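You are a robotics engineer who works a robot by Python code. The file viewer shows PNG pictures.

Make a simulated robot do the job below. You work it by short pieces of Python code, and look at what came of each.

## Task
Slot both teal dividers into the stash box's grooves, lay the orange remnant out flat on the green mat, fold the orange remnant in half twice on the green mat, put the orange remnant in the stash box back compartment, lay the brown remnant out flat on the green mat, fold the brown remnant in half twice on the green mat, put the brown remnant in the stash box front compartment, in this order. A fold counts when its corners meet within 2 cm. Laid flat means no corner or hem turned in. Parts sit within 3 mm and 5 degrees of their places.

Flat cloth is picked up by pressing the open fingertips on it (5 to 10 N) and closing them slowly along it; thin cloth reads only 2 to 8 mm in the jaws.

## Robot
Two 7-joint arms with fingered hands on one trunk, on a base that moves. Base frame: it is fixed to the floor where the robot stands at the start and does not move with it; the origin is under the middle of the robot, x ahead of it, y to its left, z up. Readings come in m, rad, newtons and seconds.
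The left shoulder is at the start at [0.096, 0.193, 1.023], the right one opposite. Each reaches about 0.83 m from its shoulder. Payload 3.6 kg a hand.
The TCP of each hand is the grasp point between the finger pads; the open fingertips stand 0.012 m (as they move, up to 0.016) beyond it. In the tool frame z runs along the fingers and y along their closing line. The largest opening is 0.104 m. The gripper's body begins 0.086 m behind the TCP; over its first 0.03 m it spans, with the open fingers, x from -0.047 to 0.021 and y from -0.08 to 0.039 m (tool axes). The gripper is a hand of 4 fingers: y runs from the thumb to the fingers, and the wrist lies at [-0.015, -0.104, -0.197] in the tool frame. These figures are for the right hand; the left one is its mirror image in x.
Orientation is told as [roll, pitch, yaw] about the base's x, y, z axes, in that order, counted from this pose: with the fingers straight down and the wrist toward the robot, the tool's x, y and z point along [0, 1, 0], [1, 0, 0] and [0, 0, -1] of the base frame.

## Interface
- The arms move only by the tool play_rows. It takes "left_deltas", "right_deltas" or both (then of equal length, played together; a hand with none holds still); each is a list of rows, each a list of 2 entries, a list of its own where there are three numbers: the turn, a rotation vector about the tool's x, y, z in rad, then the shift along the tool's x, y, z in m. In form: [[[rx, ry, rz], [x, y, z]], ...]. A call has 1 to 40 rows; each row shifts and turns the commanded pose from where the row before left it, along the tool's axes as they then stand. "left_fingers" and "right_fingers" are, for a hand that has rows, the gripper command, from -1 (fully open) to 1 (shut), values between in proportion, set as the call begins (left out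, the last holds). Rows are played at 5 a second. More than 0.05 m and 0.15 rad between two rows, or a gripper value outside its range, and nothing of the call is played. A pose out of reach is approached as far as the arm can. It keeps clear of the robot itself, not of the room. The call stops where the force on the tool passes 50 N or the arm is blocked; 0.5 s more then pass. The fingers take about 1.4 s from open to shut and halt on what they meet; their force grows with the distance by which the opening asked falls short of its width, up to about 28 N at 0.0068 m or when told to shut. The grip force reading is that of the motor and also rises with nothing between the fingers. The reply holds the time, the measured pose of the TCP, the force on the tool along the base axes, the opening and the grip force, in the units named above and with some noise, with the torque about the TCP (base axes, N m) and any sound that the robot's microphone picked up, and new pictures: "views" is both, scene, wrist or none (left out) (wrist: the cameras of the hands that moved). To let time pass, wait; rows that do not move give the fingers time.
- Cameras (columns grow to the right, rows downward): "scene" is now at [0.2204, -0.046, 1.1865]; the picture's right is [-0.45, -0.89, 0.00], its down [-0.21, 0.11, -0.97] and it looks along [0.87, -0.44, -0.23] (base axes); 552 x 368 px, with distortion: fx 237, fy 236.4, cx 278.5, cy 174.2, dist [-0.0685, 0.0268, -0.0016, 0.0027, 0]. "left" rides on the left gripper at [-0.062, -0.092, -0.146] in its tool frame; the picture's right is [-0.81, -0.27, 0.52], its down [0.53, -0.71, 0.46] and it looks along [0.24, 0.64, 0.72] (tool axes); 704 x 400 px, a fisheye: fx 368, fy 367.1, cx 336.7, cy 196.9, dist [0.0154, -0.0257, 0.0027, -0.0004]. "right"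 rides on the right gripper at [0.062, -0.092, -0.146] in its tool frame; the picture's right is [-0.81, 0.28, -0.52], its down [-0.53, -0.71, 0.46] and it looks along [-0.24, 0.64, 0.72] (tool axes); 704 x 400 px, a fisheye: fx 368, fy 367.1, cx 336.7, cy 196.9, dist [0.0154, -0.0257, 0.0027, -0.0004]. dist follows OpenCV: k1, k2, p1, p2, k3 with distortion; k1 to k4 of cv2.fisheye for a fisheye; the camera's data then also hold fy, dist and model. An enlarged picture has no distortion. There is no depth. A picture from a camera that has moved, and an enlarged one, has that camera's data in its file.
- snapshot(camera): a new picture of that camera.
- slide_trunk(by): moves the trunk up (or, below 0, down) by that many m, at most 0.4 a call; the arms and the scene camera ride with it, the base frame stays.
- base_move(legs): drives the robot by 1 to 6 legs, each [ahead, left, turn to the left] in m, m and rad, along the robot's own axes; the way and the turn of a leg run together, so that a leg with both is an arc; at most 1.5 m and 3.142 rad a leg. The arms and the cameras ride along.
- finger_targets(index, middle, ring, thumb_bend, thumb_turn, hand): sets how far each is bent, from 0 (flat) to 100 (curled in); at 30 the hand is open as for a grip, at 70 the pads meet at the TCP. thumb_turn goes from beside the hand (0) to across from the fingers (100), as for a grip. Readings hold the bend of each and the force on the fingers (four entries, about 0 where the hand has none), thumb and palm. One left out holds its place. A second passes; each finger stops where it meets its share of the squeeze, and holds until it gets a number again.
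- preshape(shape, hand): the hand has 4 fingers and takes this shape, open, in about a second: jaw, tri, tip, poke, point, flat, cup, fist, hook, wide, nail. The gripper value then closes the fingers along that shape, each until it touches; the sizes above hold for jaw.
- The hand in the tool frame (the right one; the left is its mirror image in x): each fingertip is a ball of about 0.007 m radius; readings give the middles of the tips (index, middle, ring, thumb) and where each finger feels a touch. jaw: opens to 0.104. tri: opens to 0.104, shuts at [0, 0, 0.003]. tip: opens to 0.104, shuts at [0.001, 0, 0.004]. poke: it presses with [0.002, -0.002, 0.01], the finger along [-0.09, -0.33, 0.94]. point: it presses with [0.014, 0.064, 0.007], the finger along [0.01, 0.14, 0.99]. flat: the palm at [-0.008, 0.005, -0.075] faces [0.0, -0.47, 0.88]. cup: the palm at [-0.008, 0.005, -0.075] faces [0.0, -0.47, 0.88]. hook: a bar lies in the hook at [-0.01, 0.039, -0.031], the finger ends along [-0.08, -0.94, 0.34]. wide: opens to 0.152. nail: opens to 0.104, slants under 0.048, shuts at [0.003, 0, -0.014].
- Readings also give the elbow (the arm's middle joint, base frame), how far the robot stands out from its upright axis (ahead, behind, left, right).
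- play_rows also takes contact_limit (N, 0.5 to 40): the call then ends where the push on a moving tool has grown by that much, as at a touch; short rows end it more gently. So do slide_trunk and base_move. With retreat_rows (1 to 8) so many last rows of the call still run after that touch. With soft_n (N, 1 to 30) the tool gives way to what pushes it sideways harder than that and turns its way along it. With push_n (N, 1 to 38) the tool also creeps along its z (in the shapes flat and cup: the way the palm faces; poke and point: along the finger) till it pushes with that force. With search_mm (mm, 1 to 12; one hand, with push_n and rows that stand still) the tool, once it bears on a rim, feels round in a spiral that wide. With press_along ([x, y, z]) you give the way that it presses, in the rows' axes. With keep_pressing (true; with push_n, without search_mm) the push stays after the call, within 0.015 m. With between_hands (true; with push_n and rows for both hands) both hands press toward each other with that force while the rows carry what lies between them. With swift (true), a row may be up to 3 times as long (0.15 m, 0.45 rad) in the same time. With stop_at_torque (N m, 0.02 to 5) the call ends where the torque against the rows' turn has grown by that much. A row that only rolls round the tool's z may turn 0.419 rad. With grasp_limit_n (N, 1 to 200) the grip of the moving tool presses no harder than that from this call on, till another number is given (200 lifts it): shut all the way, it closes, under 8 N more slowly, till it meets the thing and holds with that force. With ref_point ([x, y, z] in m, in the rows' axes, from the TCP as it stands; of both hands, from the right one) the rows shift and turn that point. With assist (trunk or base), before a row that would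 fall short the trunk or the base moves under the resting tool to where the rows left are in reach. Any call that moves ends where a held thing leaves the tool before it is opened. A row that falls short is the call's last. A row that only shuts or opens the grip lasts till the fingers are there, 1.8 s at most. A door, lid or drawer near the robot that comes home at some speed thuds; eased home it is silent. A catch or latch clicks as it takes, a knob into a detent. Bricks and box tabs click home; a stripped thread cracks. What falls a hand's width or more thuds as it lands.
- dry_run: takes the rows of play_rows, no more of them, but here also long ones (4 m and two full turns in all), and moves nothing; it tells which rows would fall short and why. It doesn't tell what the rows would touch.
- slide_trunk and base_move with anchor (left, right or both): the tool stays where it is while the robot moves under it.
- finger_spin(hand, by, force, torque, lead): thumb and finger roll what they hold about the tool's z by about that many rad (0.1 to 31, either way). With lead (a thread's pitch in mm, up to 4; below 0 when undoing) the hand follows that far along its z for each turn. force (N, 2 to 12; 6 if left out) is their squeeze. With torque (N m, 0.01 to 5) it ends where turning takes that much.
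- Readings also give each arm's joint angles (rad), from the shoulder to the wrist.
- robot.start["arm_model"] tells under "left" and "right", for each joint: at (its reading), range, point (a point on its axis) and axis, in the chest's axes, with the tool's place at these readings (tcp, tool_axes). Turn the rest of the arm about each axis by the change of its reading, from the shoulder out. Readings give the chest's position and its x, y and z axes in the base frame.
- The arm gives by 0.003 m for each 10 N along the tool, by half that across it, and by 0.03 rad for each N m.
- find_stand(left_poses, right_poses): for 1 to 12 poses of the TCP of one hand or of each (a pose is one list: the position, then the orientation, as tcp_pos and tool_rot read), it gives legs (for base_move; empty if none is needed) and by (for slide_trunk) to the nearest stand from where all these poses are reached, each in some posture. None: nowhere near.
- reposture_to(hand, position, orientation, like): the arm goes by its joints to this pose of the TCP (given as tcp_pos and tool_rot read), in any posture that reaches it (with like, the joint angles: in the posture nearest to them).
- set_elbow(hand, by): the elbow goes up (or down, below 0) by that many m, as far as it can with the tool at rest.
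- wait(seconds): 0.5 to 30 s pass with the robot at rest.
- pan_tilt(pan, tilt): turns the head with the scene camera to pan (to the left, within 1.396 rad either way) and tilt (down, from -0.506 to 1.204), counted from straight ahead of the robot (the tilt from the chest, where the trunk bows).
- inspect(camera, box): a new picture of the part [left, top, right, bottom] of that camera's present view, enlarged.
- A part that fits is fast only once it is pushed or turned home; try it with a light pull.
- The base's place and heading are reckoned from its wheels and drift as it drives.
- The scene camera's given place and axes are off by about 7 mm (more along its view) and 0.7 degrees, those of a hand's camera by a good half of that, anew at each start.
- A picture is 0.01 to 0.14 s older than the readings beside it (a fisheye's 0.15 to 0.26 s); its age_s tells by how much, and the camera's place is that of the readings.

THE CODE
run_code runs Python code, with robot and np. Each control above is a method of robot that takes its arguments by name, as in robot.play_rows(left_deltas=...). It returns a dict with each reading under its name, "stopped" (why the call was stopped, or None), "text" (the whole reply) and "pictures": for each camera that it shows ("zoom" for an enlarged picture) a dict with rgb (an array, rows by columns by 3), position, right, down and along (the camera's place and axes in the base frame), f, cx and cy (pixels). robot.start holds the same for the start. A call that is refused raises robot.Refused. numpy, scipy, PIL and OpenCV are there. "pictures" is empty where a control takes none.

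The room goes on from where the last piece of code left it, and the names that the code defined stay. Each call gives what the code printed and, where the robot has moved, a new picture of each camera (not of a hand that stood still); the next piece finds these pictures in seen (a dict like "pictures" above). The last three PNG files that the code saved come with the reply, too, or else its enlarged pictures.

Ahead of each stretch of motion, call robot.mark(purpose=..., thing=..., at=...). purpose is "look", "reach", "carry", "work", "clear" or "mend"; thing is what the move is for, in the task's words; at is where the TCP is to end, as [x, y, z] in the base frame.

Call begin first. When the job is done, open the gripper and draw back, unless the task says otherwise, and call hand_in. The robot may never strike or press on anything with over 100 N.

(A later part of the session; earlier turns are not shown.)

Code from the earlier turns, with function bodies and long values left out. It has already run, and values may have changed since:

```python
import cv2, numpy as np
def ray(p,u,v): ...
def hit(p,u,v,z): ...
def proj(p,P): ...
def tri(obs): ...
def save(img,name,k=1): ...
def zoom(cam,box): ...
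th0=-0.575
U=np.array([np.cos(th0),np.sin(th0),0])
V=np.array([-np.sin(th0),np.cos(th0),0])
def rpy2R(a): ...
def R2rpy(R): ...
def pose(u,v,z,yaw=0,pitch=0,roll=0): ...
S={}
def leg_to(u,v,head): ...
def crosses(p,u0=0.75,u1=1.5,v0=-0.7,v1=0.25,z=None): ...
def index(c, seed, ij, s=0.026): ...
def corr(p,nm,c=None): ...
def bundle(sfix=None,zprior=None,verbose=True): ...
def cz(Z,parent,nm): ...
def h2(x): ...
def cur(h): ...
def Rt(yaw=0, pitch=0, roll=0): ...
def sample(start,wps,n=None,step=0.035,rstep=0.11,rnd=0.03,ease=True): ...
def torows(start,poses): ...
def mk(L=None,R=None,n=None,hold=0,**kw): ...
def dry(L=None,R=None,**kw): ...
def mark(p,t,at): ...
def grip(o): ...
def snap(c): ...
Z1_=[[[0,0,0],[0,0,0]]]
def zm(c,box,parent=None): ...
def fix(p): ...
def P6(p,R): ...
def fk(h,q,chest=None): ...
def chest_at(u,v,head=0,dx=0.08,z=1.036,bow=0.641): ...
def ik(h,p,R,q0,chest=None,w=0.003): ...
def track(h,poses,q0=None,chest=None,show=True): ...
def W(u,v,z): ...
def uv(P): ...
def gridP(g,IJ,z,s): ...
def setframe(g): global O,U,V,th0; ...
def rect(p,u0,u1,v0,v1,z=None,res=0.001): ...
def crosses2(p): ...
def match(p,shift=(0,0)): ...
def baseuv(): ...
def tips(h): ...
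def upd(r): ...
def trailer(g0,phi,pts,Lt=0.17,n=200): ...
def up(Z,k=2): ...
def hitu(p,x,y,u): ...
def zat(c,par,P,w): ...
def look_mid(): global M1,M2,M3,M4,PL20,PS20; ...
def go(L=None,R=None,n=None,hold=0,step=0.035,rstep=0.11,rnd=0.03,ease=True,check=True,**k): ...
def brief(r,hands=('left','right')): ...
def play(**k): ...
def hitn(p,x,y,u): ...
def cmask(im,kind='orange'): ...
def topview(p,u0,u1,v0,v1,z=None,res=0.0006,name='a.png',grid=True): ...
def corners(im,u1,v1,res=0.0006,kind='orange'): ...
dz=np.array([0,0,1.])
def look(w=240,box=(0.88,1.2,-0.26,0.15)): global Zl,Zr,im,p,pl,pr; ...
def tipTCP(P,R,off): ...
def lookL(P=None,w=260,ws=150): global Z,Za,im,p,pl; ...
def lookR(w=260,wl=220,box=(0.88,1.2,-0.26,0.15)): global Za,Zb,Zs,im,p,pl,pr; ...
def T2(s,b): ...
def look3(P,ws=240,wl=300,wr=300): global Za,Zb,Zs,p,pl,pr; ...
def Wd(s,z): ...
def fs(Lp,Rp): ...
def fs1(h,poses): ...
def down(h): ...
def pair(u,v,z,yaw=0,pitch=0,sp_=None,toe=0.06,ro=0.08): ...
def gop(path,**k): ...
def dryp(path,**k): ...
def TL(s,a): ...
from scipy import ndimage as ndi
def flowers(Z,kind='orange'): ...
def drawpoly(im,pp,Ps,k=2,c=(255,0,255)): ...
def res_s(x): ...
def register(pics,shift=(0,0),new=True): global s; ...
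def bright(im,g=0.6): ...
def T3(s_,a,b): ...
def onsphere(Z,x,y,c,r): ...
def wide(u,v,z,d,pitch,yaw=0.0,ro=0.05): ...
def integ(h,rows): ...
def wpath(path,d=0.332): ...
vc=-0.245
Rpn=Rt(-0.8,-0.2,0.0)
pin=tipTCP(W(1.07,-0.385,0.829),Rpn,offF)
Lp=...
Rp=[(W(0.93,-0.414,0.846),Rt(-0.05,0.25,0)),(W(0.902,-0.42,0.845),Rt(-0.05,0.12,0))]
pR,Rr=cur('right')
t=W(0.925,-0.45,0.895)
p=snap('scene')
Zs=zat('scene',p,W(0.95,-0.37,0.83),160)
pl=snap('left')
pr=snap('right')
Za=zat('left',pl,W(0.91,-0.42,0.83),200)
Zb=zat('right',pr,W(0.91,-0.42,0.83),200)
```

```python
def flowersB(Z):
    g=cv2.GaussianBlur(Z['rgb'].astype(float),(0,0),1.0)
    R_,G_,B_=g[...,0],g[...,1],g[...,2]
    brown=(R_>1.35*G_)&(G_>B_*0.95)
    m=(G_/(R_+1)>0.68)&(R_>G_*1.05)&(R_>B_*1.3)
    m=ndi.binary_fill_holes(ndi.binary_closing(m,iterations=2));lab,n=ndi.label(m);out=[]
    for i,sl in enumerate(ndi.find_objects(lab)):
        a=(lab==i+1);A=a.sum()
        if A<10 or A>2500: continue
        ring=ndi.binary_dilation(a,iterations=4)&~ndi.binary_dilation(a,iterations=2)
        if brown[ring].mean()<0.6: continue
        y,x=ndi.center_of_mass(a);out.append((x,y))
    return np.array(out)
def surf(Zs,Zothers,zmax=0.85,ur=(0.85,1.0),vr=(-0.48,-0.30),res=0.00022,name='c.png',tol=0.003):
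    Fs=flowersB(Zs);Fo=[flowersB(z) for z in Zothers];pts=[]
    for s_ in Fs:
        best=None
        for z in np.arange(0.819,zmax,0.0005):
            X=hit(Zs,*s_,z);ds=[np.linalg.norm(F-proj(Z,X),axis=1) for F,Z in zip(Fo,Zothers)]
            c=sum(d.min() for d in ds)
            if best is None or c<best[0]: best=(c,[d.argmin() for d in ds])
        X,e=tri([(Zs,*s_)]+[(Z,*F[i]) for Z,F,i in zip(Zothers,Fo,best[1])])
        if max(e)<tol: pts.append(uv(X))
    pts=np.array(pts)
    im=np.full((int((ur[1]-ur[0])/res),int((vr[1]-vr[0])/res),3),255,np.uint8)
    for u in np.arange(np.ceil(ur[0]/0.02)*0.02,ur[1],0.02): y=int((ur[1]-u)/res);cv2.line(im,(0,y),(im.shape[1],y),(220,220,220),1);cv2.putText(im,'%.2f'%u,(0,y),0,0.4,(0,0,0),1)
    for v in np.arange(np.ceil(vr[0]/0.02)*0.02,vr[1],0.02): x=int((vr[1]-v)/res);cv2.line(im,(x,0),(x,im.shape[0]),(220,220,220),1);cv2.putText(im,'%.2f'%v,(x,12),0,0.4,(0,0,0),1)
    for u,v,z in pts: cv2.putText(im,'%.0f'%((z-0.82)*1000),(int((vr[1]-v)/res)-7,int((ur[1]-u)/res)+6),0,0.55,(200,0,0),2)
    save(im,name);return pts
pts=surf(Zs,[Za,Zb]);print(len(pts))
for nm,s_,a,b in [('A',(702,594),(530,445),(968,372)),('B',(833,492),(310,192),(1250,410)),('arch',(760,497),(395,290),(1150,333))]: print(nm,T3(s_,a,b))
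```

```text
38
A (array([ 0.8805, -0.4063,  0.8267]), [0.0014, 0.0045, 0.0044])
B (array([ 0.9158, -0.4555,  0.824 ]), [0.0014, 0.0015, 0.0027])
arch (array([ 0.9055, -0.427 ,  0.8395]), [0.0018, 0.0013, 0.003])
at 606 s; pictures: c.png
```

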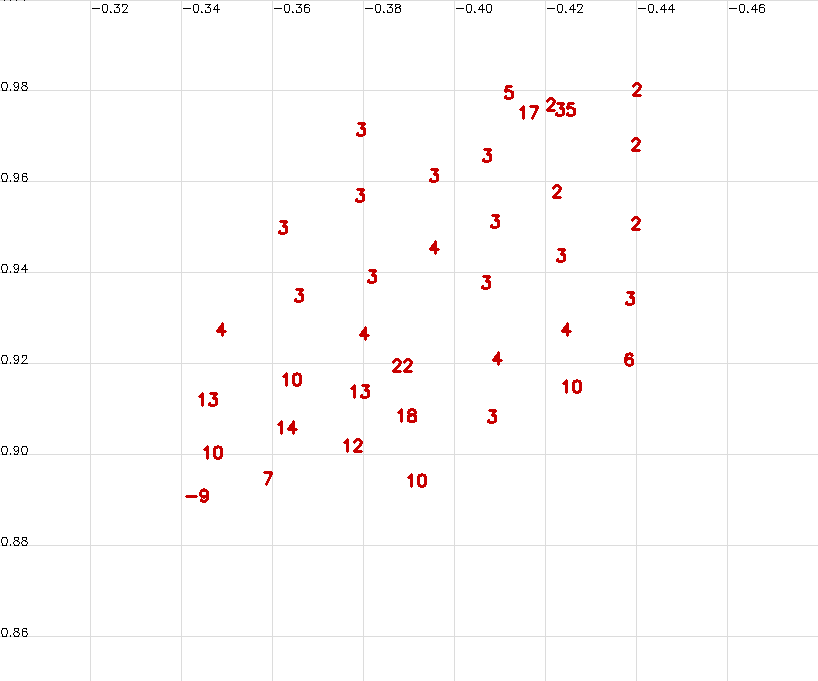

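```python
Rk=Rt(0.62,0.0,0.0);nk=np.cos(0.62)*U+np.sin(0.62)*V
tk=W(0.9075,-0.4265,0.835)
dry(R=[(tk+dz*0.03,Rk),(tk,Rk),(tk+dz*0.03,Rt(0.62,-0.55,0))])
mark('mend','brown remnant',tk)
go(R=[(tk+dz*0.035-0.003*nk,Rk),(tk+dz*0.001,Rk)],step=0.015,rnd=0.01,right_fingers=grip(0.026),contact_limit=3,hold=1)
tips('right')
look3(W(0.905,-0.425,0.83),ws=90,wl=170,wr=170)
save(np.hstack([bright(Za['rgb']),bright(Zb['rgb'])]),'a.png');save(bright(Zs['rgb']),'b.png',2)
```

```text
every row is in reach
right fingertips at the last pose, as now bent (base frame): [[0.554, -0.839, 0.848], [0.555, -0.857, 0.848], [0.559, -0.873, 0.915], [0.511, -0.851, 0.875]]
t 609.5 stopped None
right [ 0.9086 -0.4256  0.8343] F [0.7, -0.2, -0.7] open 0.0245 gf 0.0 ff [0.0, 0.0, 0.0, 0.0, 0.0, 0.1] elb [ 0.7  -0.73  1.16] q [ 1.99  1.24 -2.09  2.3   0.62 -0.66  0.87]
>> ['stops so far: 1, the hardest at 62 N']
tips uv [[0.9199, -0.4075, 0.8304], [0.9301, -0.4217, 0.831], [0.9167, -0.45, 0.8891], [0.8918, -0.4375, 0.8308]]
at 610 s; pictures: scene, right, a.png, b.png
```

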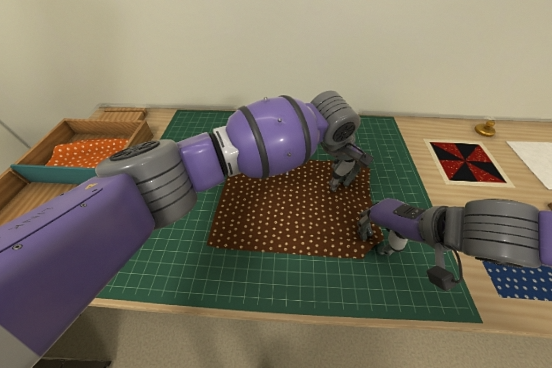

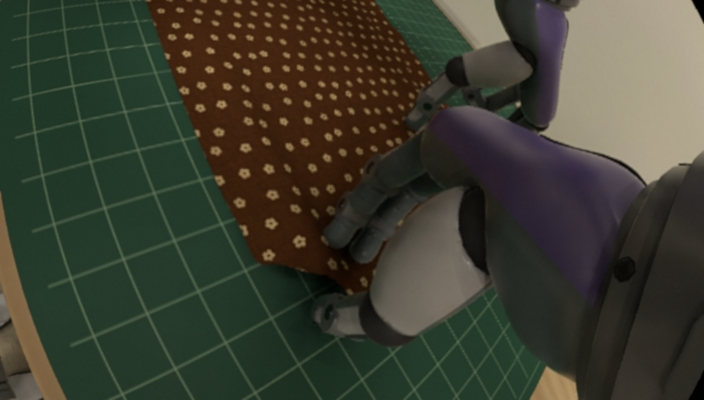

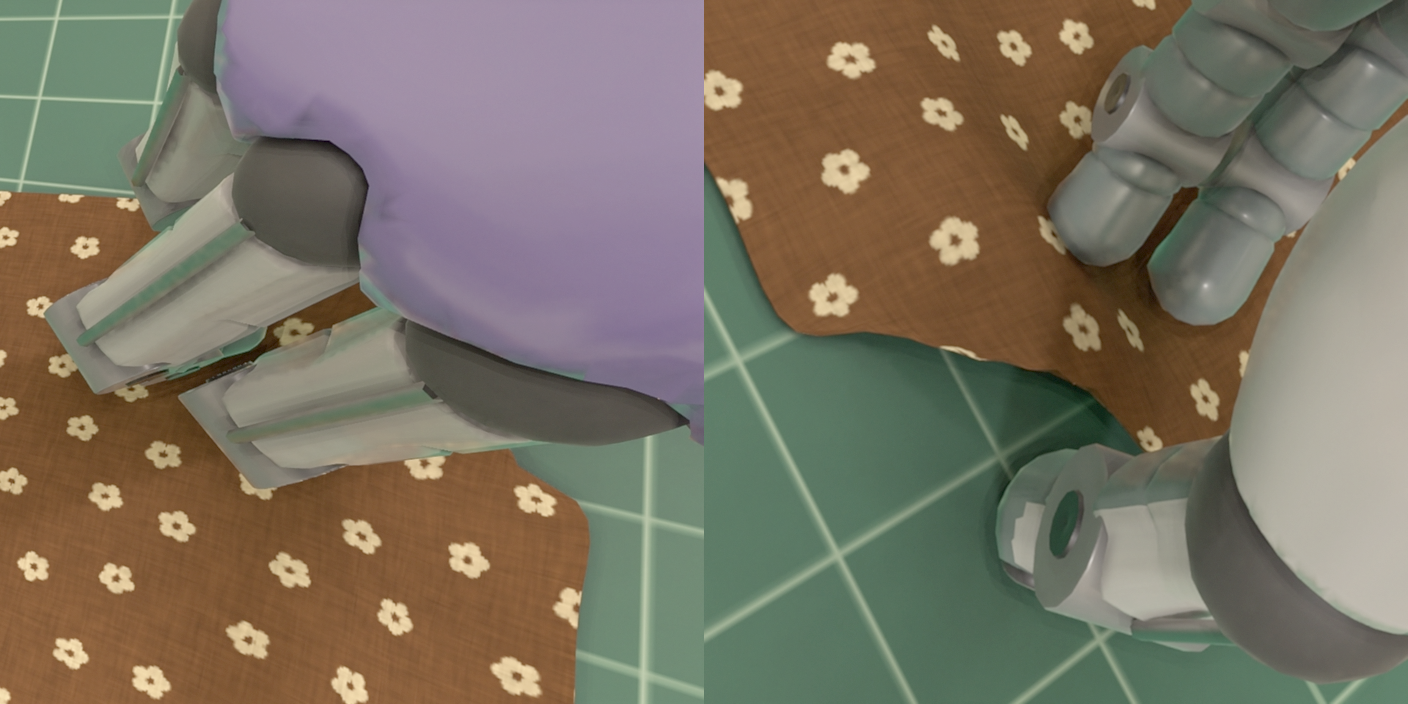

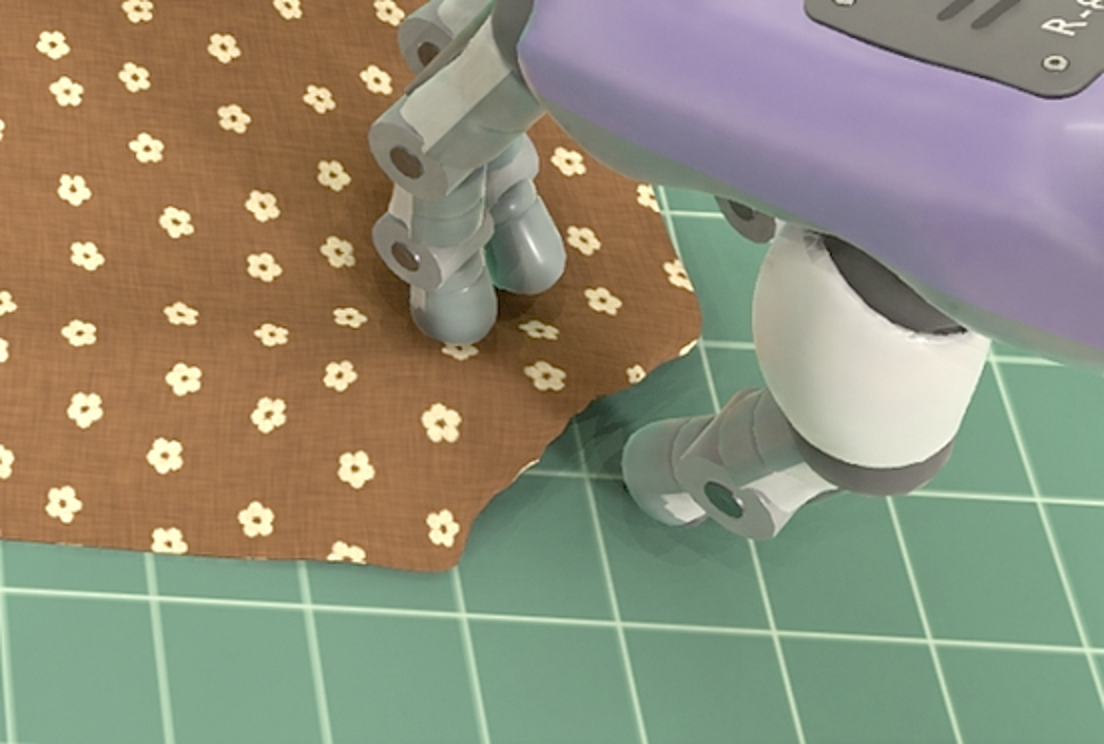

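```python
r=play(right_deltas=Z1_*7,right_fingers=1,grasp_limit_n=7)
Rk2=Rt(0.62,-0.5,0.0)
t=tk+dz*0.036+0.004*nk
mark('mend','brown remnant',t)
go(R=[(tk+dz*0.012,Rt(0.62,-0.1,0)),(t,Rk2)],step=0.008,rstep=0.08,rnd=0.005,contact_limit=6,hold=1)
look3(W(0.905,-0.425,0.85),ws=90,wl=170,wr=170)
save(np.hstack([bright(Za['rgb']),bright(Zb['rgb'])]),'a.png');save(bright(Zs['rgb']),'b.png',2)
```

```text
t 611.8 stopped None
right [ 0.9084 -0.4257  0.8345] F [-0.4, 0.4, 0.9] open 0.0002 gf 7.2 ff [0.0, 0.0, 0.0, 0.0, 0.1, 0.0] elb [ 0.7  -0.73  1.16] q [ 1.99  1.24 -2.09  2.3   0.62 -0.66  0.87]
>> ['stops so far: 1, the hardest at 62 N']
t 614.4 stopped None
right [ 0.9094 -0.4249  0.8722] F [-0.9, 1.0, 0.4] open 0.0002 gf 6.8 ff [0.0, 0.0, 0.1, 0.1, 0.0, 0.0] elb [ 0.79 -0.67  1.21] q [ 2.25  0.89 -2.12  2.07  1.42 -1.04  0.57]
>> ['stops so far: 1, the hardest at 62 N']
at 616 s; pictures: scene, right, a.png, b.png
```

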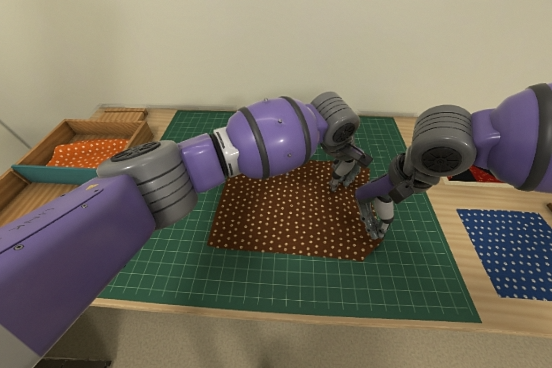

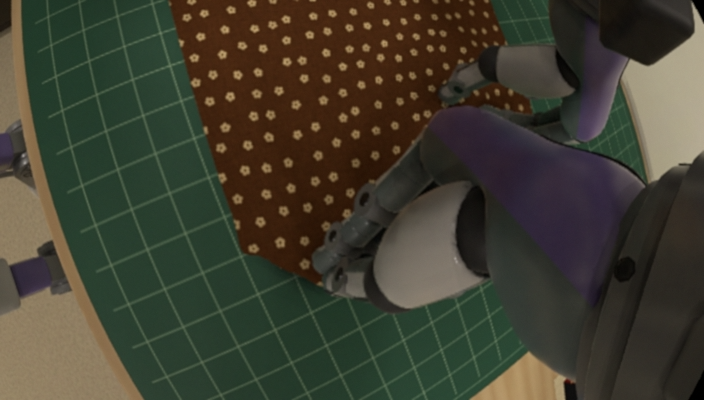

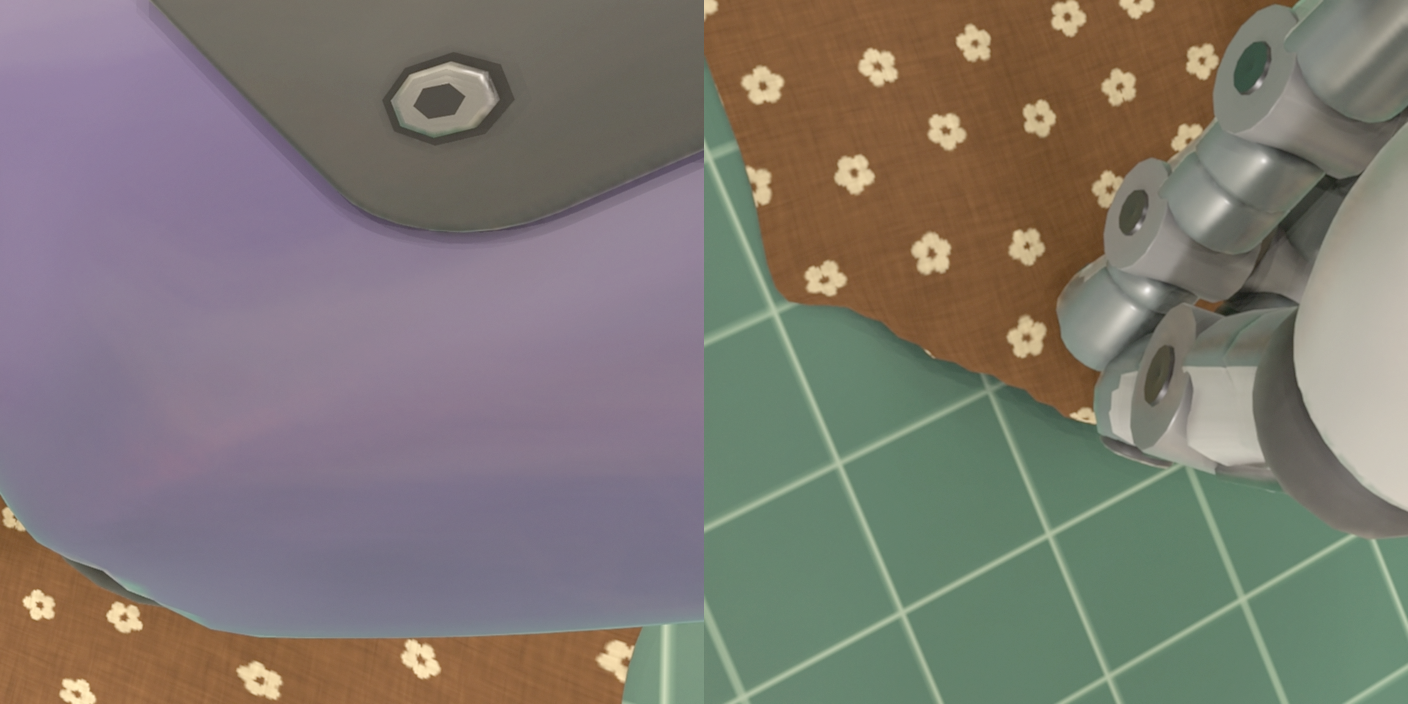

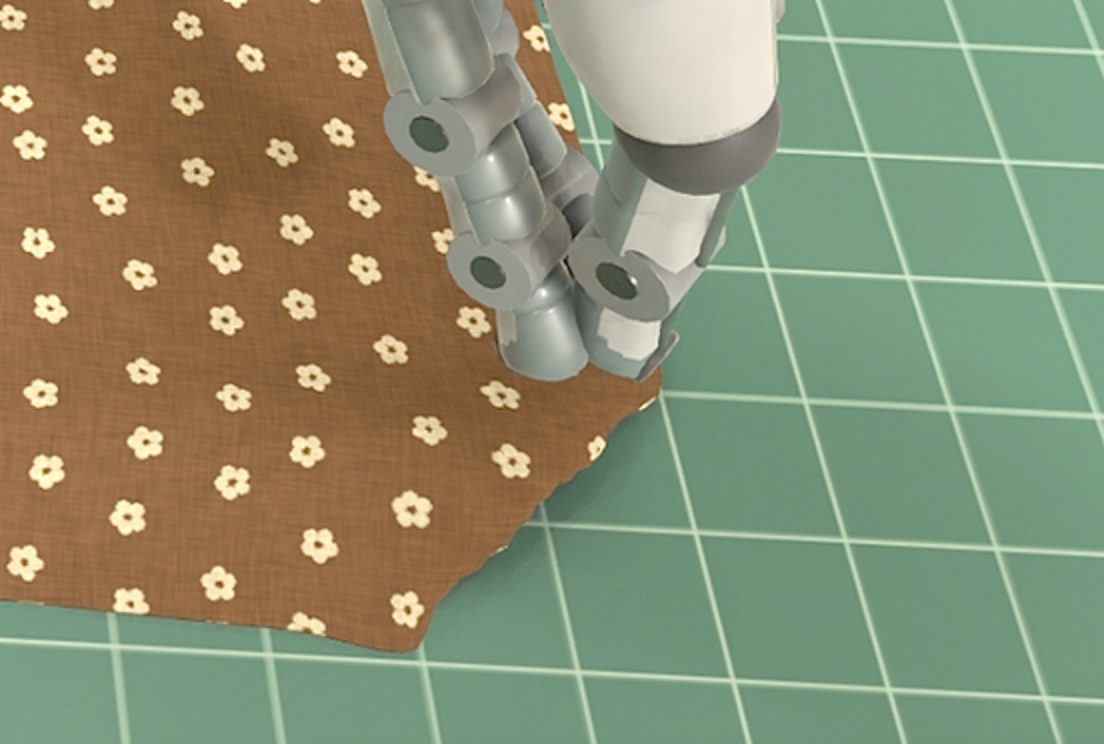

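```python
Rq=Rt(0.3,0.2,0.0);tq=W(0.962,-0.425,0.833)
mark('mend','brown remnant',tq)
go(R=[(W(0.935,-0.43,0.868),Rt(0.45,0.0,0)),(tq+dz*0.018,Rq),(tq+dz*0.002,Rq)],step=0.015,rnd=0.01,contact_limit=4)
r=play(right_deltas=Z1_*3,push_n=5,press_along=down('right'),keep_pressing=True)
print({k:S[k] for k in S if 'pressing' in k},S['left_force'])
tips('left');tips('right')
p=snap('scene');Zs=zat('scene',p,W(0.98,-0.28,0.83),300);save(bright(Zs['rgb']),'b.png',2)
```

```text
t 619.7 stopped None
right [ 0.9627 -0.4243  0.8356] F [-0.3, -0.7, 0.2] open 0.0002 gf 7.1 ff [0.0, 0.0, 0.0, 0.1, 0.0, 0.1] elb [ 0.72 -0.71  1.14] q [ 1.87  1.16 -2.03  2.26  0.13 -0.82  1.48]
>> ['stops so far: 1, the hardest at 62 N']
t 620.9 stopped None
right [ 0.9624 -0.4248  0.8334] F [-1.0, 0.8, 7.8] open 0.0002 gf 6.8 ff [0.1, 0.0, 0.0, 0.0, 0.0, 0.1] elb [ 0.72 -0.71  1.13] q [ 1.86  1.16 -2.03  2.26  0.12 -0.81  1.49]
>> ['stops so far: 1, the hardest at 62 N']
{'right_still pressing with': 5, 'left_still pressing with': 7} [0.3, 1.3, 8.0]
tips uv [[1.0646, -0.3937, 0.8293], [1.0772, -0.3804, 0.8288], [1.0789, -0.3583, 0.8929], [1.0436, -0.3585, 0.8373]]
tips uv [[0.9644, -0.4134, 0.8296], [0.9697, -0.4321, 0.8298], [0.9521, -0.4549, 0.8958], [0.9626, -0.4252, 0.8303]]
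at 621 s; pictures: scene, right, b.png
```

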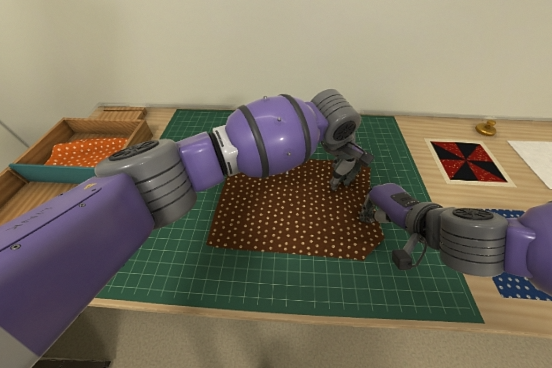

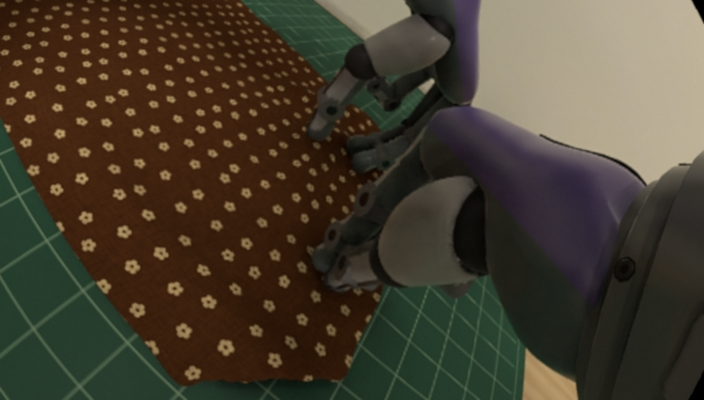

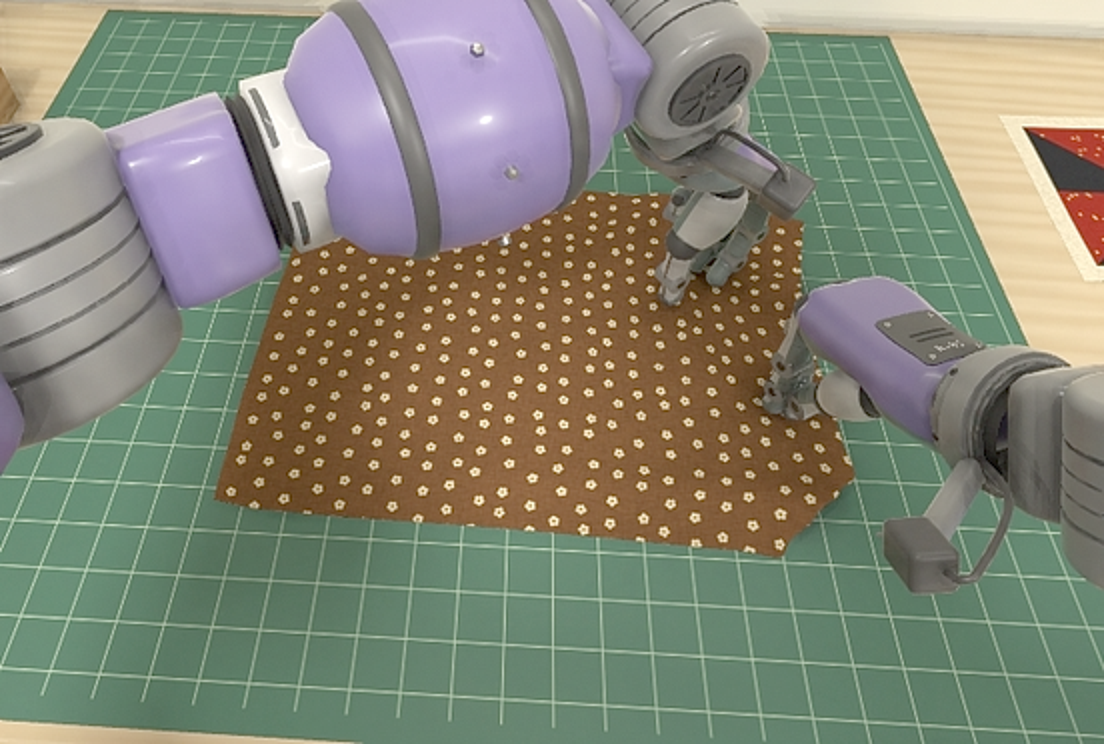

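```python
r=play(left_deltas=Z1_*3,push_n=2.5,press_along=down('left'),keep_pressing=True)
r=play(right_deltas=Z1_*3,push_n=2.5,press_along=down('right'),keep_pressing=True)
b=baseuv();leg=leg_to(b[0]-0.10,b[1],th0+b[2]);print(leg)
mark('mend','brown remnant',W(0.862,-0.425,0.833))
r=upd(robot.base_move(legs=[leg]));brief(r,['left','right']);print(baseuv(),r['stopped'],[l for l in r['text'].split('\n') if 'press' in l])
p=snap('scene');Zs=zat('scene',p,W(0.88,-0.28,0.83),330);save(bright(Zs['rgb']),'b.png',2)
```

```text
t 622.0 stopped None
left [ 1.0579 -0.3725  0.8368] F [-0.4, 0.2, 1.0] open 0.0287 gf 0.2 ff [0.1, 0.0, 0.0, 0.0, 0.1, 0.1] elb [ 0.87 -0.07  1.05] q [ 1.64  0.03 -1.33  1.18  0.96 -1.18  0.32]
>> ['stops so far: 1, the hardest at 62 N']
t 622.8 stopped None
right [ 0.9624 -0.425   0.8336] F [-0.4, 0.9, 1.6] open 0.0002 gf 6.9 ff [0.0, 0.0, 0.0, 0.1, 0.0, 0.0] elb [ 0.72 -0.71  1.13] q [ 1.86  1.16 -2.02  2.26  0.12 -0.81  1.48]
>> ['stops so far: 1, the hardest at 62 N']
[-0.0999992465852794, -0.0003881782792416119, 0.0]
t 624.5 stopped None
left [ 0.9553 -0.3708  0.8352] F [0.7, 1.0, 1.1] open 0.0274 gf 0.2 ff [0.0, 0.0, 0.1, 0.0, 0.0, 0.0] elb [ 0.76 -0.07  1.06] q [ 1.63  0.03 -1.33  1.18  0.96 -1.18  0.32]
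right [ 0.8613 -0.4237  0.8328] F [-0.4, -0.4, 4.4] open 0.0002 gf 7.6 ff [0.0, 0.1, 0.1, 0.0, 0.0, 0.0] elb [ 0.62 -0.71  1.14] q [ 1.86  1.16 -2.02  2.26  0.12 -0.81  1.48]
[ 0.4105 -0.2428 -0.0099] None []
at 625 s; pictures: scene, right, left, b.png
```

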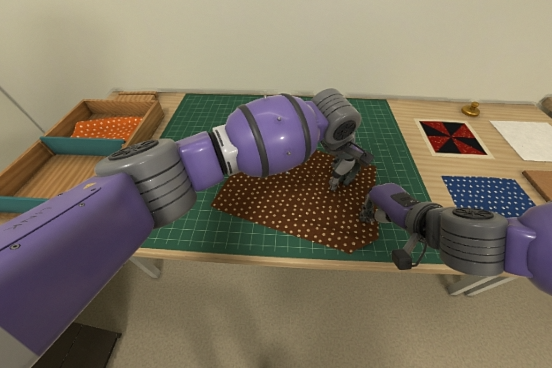

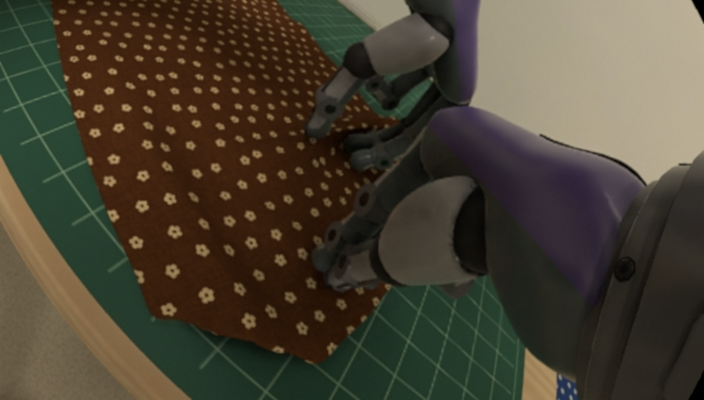

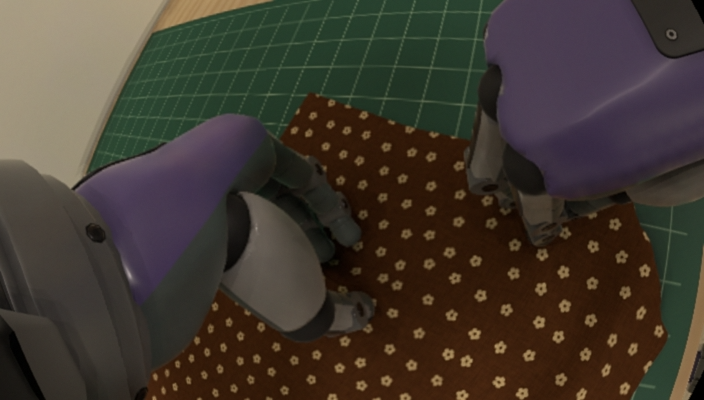

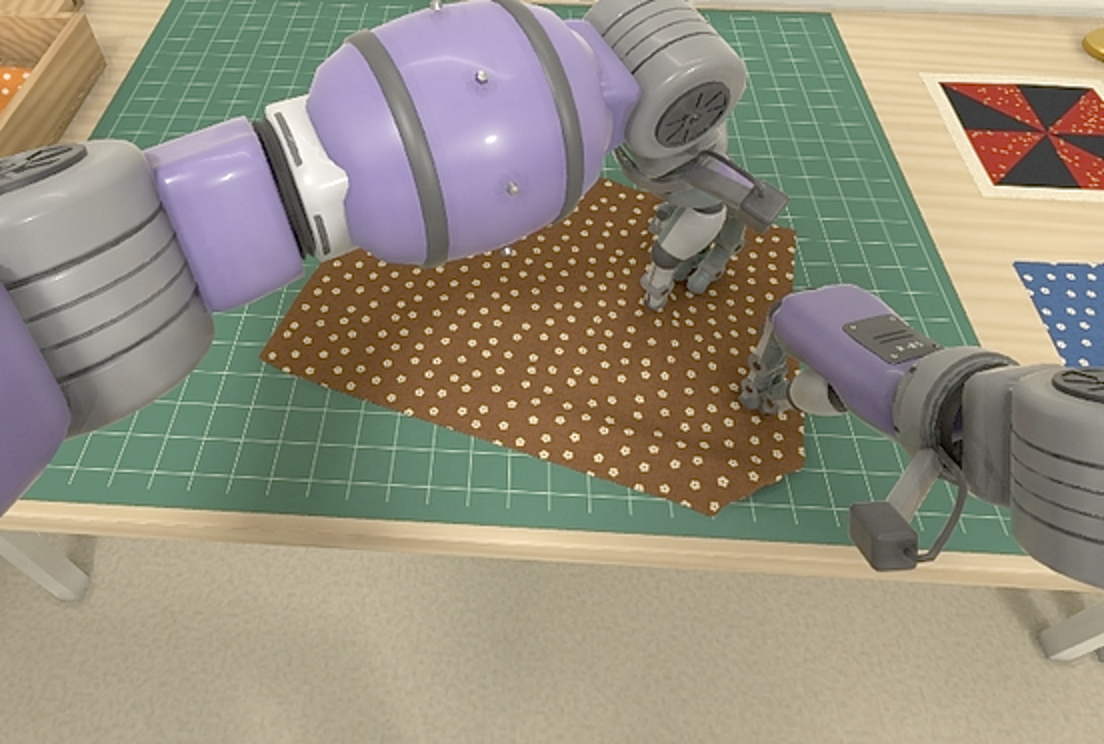

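```python
register([p]);p=fix(p);Zs=zat('scene',p,W(0.80,-0.40,0.82),120);save(bright(Zs['rgb']),'a.png',2)
print(uv(cur('right')[0]))
r=play(left_deltas=Z1_*3,push_n=3.5,press_along=down('left'),keep_pressing=True)
b=baseuv();leg=leg_to(b[0]-(uv(cur('right')[0])[0]-0.786),b[1],th0+b[2]);print(leg)
mark('mend','brown remnant',W(0.786,-0.425,0.833))
r=upd(robot.base_move(legs=[leg]));brief(r,['left','right']);print(baseuv(),r['stopped'])
p=snap('scene');Zs=zat('scene',p,W(0.78,-0.38,0.82),130);save(bright(Zs['rgb']),'b.png',2)
pl=snap('left');pr=snap('right');Za=zat('left',pl,W(0.75,-0.41,0.81),200);Zb=zat('right',pr,W(0.75,-0.41,0.81),250);save(np.hstack([bright(Za['rgb']),bright(Zb['rgb'])]),'c.png')
```

```text
scene 349 71 seen minus expected mm [-0.3433  0.1326] [0. 0.] [22. 28.]
g [ 1.3551  0.1359 -0.0005] rms 0.20526600772066303
[ 0.8613 -0.4238  0.8328]
t 628.5 stopped None
left [ 0.9552 -0.3713  0.8353] F [0.6, -0.8, 4.0] open 0.027 gf 0.0 ff [0.1, 0.0, 0.0, 0.0, 0.1, 0.0] elb [ 0.76 -0.07  1.06] q [ 1.63  0.03 -1.33  1.18  0.96 -1.18  0.32]
>> ['stops so far: 1, the hardest at 62 N']
[-0.07480449002213359, -0.0007738674003851947, 0.0]
t 630.1 stopped None
left [ 0.8791 -0.3703  0.8363] F [-2.0, -0.6, 4.0] open 0.027 gf 0.2 ff [0.1, 0.1, 0.1, 0.0, 0.0, 0.0] elb [ 0.69 -0.07  1.06] q [ 1.63  0.03 -1.33  1.18  0.96 -1.18  0.32]
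right [ 0.7868 -0.4232  0.8324] F [-0.5, -0.1, 1.6] open 0.0002 gf 6.9 ff [0.1, 0.0, 0.0, 0.1, 0.0, 0.0] elb [ 0.54 -0.71  1.13] q [ 1.86  1.16 -2.02  2.26  0.12 -0.82  1.48]
[ 0.3317 -0.2405 -0.0093] None
at 632 s; pictures: scene, right, left, a.png, b.png, c.png
```

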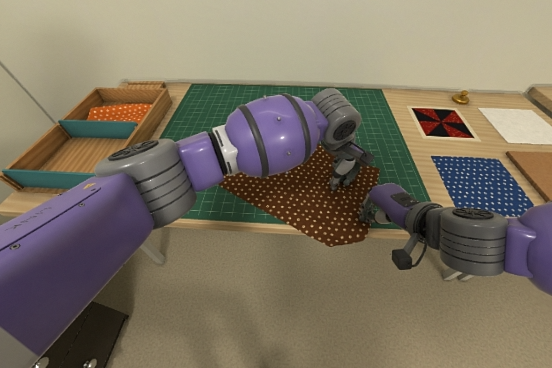

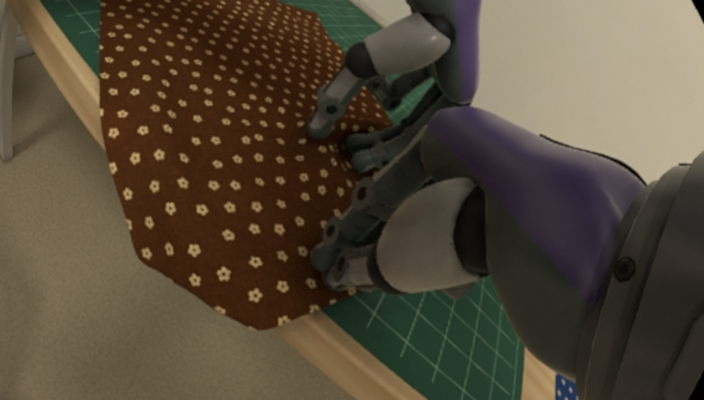

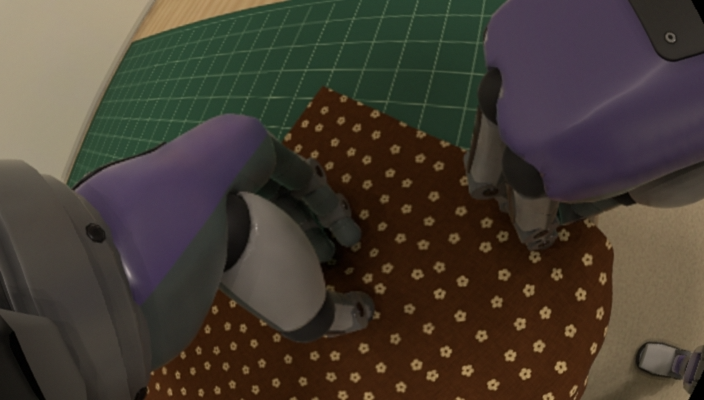

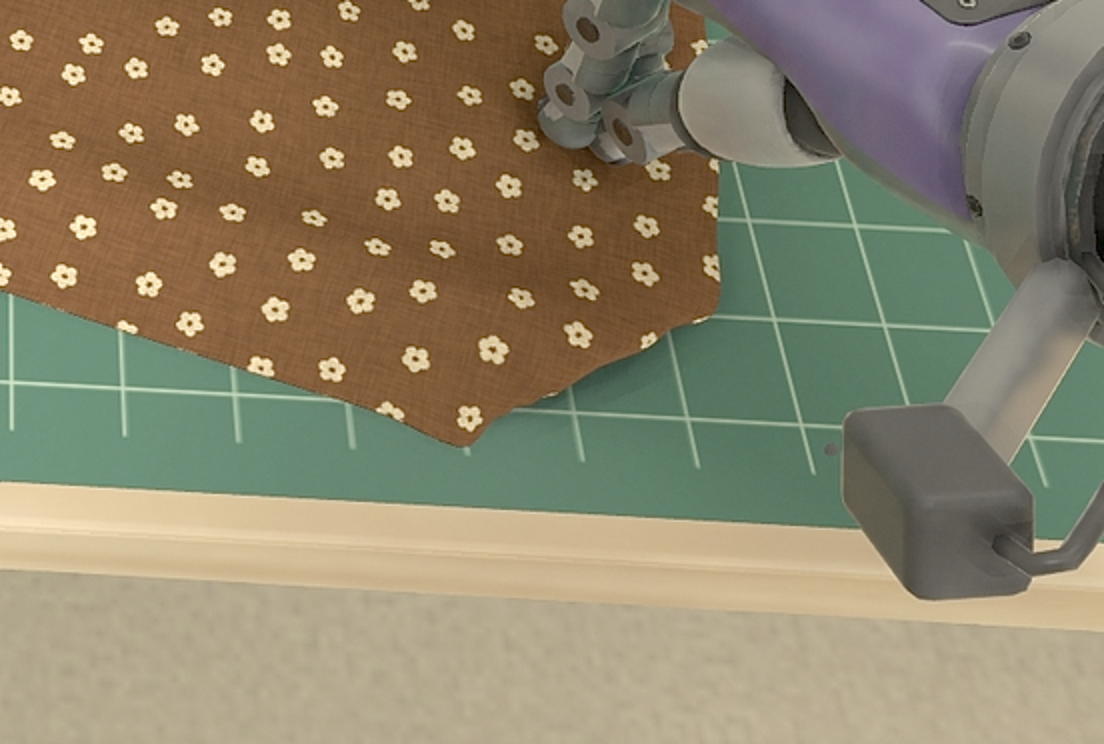

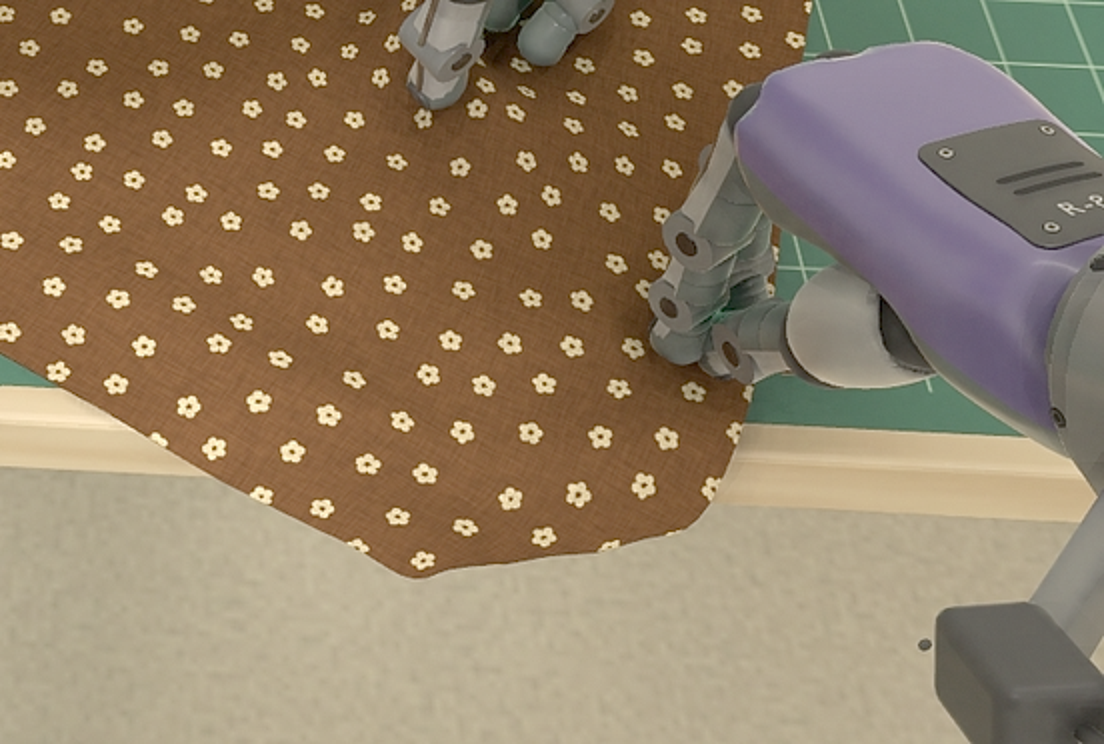

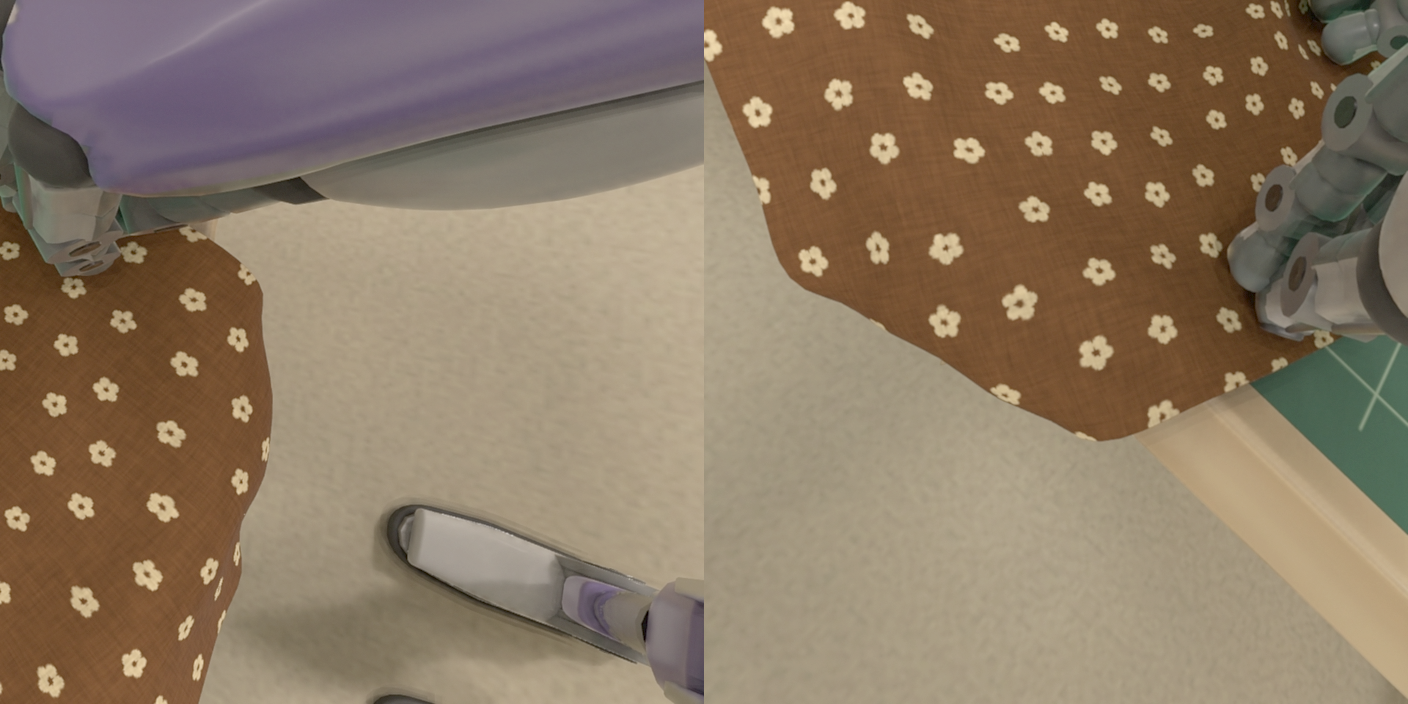

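```python
pR,Rr=cur('right')
mark('mend','brown remnant',pR+dz*0.03-0.03*V)
go(R=[(pR+dz*0.018,Rr),(pR+dz*0.03-0.03*V+0.01*U,Rr)],step=0.02,rnd=0.005,right_fingers=grip(0.027))
pL,Rl=cur('left');t=pL-0.03*U
mark('mend','brown remnant',t)
go(L=[(t,Rl)],step=0.008,push_n=3.5,press_along=down('left'),keep_pressing=True,hold=2)
p=snap('scene');Zs=zat('scene',p,W(0.75,-0.38,0.81),130);save(bright(Zs['rgb']),'b.png',2)
pl=snap('left');pr=snap('right');Za=zat('left',pl,W(0.73,-0.39,0.80),250);Zb=zat('right',pr,W(0.73,-0.39,0.80),250);save(np.hstack([bright(Za['rgb']),bright(Zb['rgb'])]),'c.png')
```

```text
t 633.4 stopped None
right [ 0.7961 -0.4543  0.8639] F [-0.1, 0.0, -0.2] open 0.0238 gf 0.1 ff [0.0, 0.0, 0.0, 0.0, 0.0, 0.0] elb [ 0.51 -0.73  1.15] q [ 1.97  1.27 -2.02  2.26  0.3  -0.72  1.32]
>> ['stops so far: 1, the hardest at 62 N']
t 634.9 stopped None
left [ 0.8487 -0.3715  0.8365] F [0.9, -1.1, 5.1] open 0.0276 gf 0.0 ff [0.0, 0.0, 0.0, 0.0, 0.1, 0.0] elb [ 0.69 -0.05  1.04] q [ 1.6   0.08 -1.34  1.34  0.91 -1.22  0.42]
>> ['stops so far: 1, the hardest at 62 N']
at 635 s; pictures: scene, right, left, b.png, c.png
```

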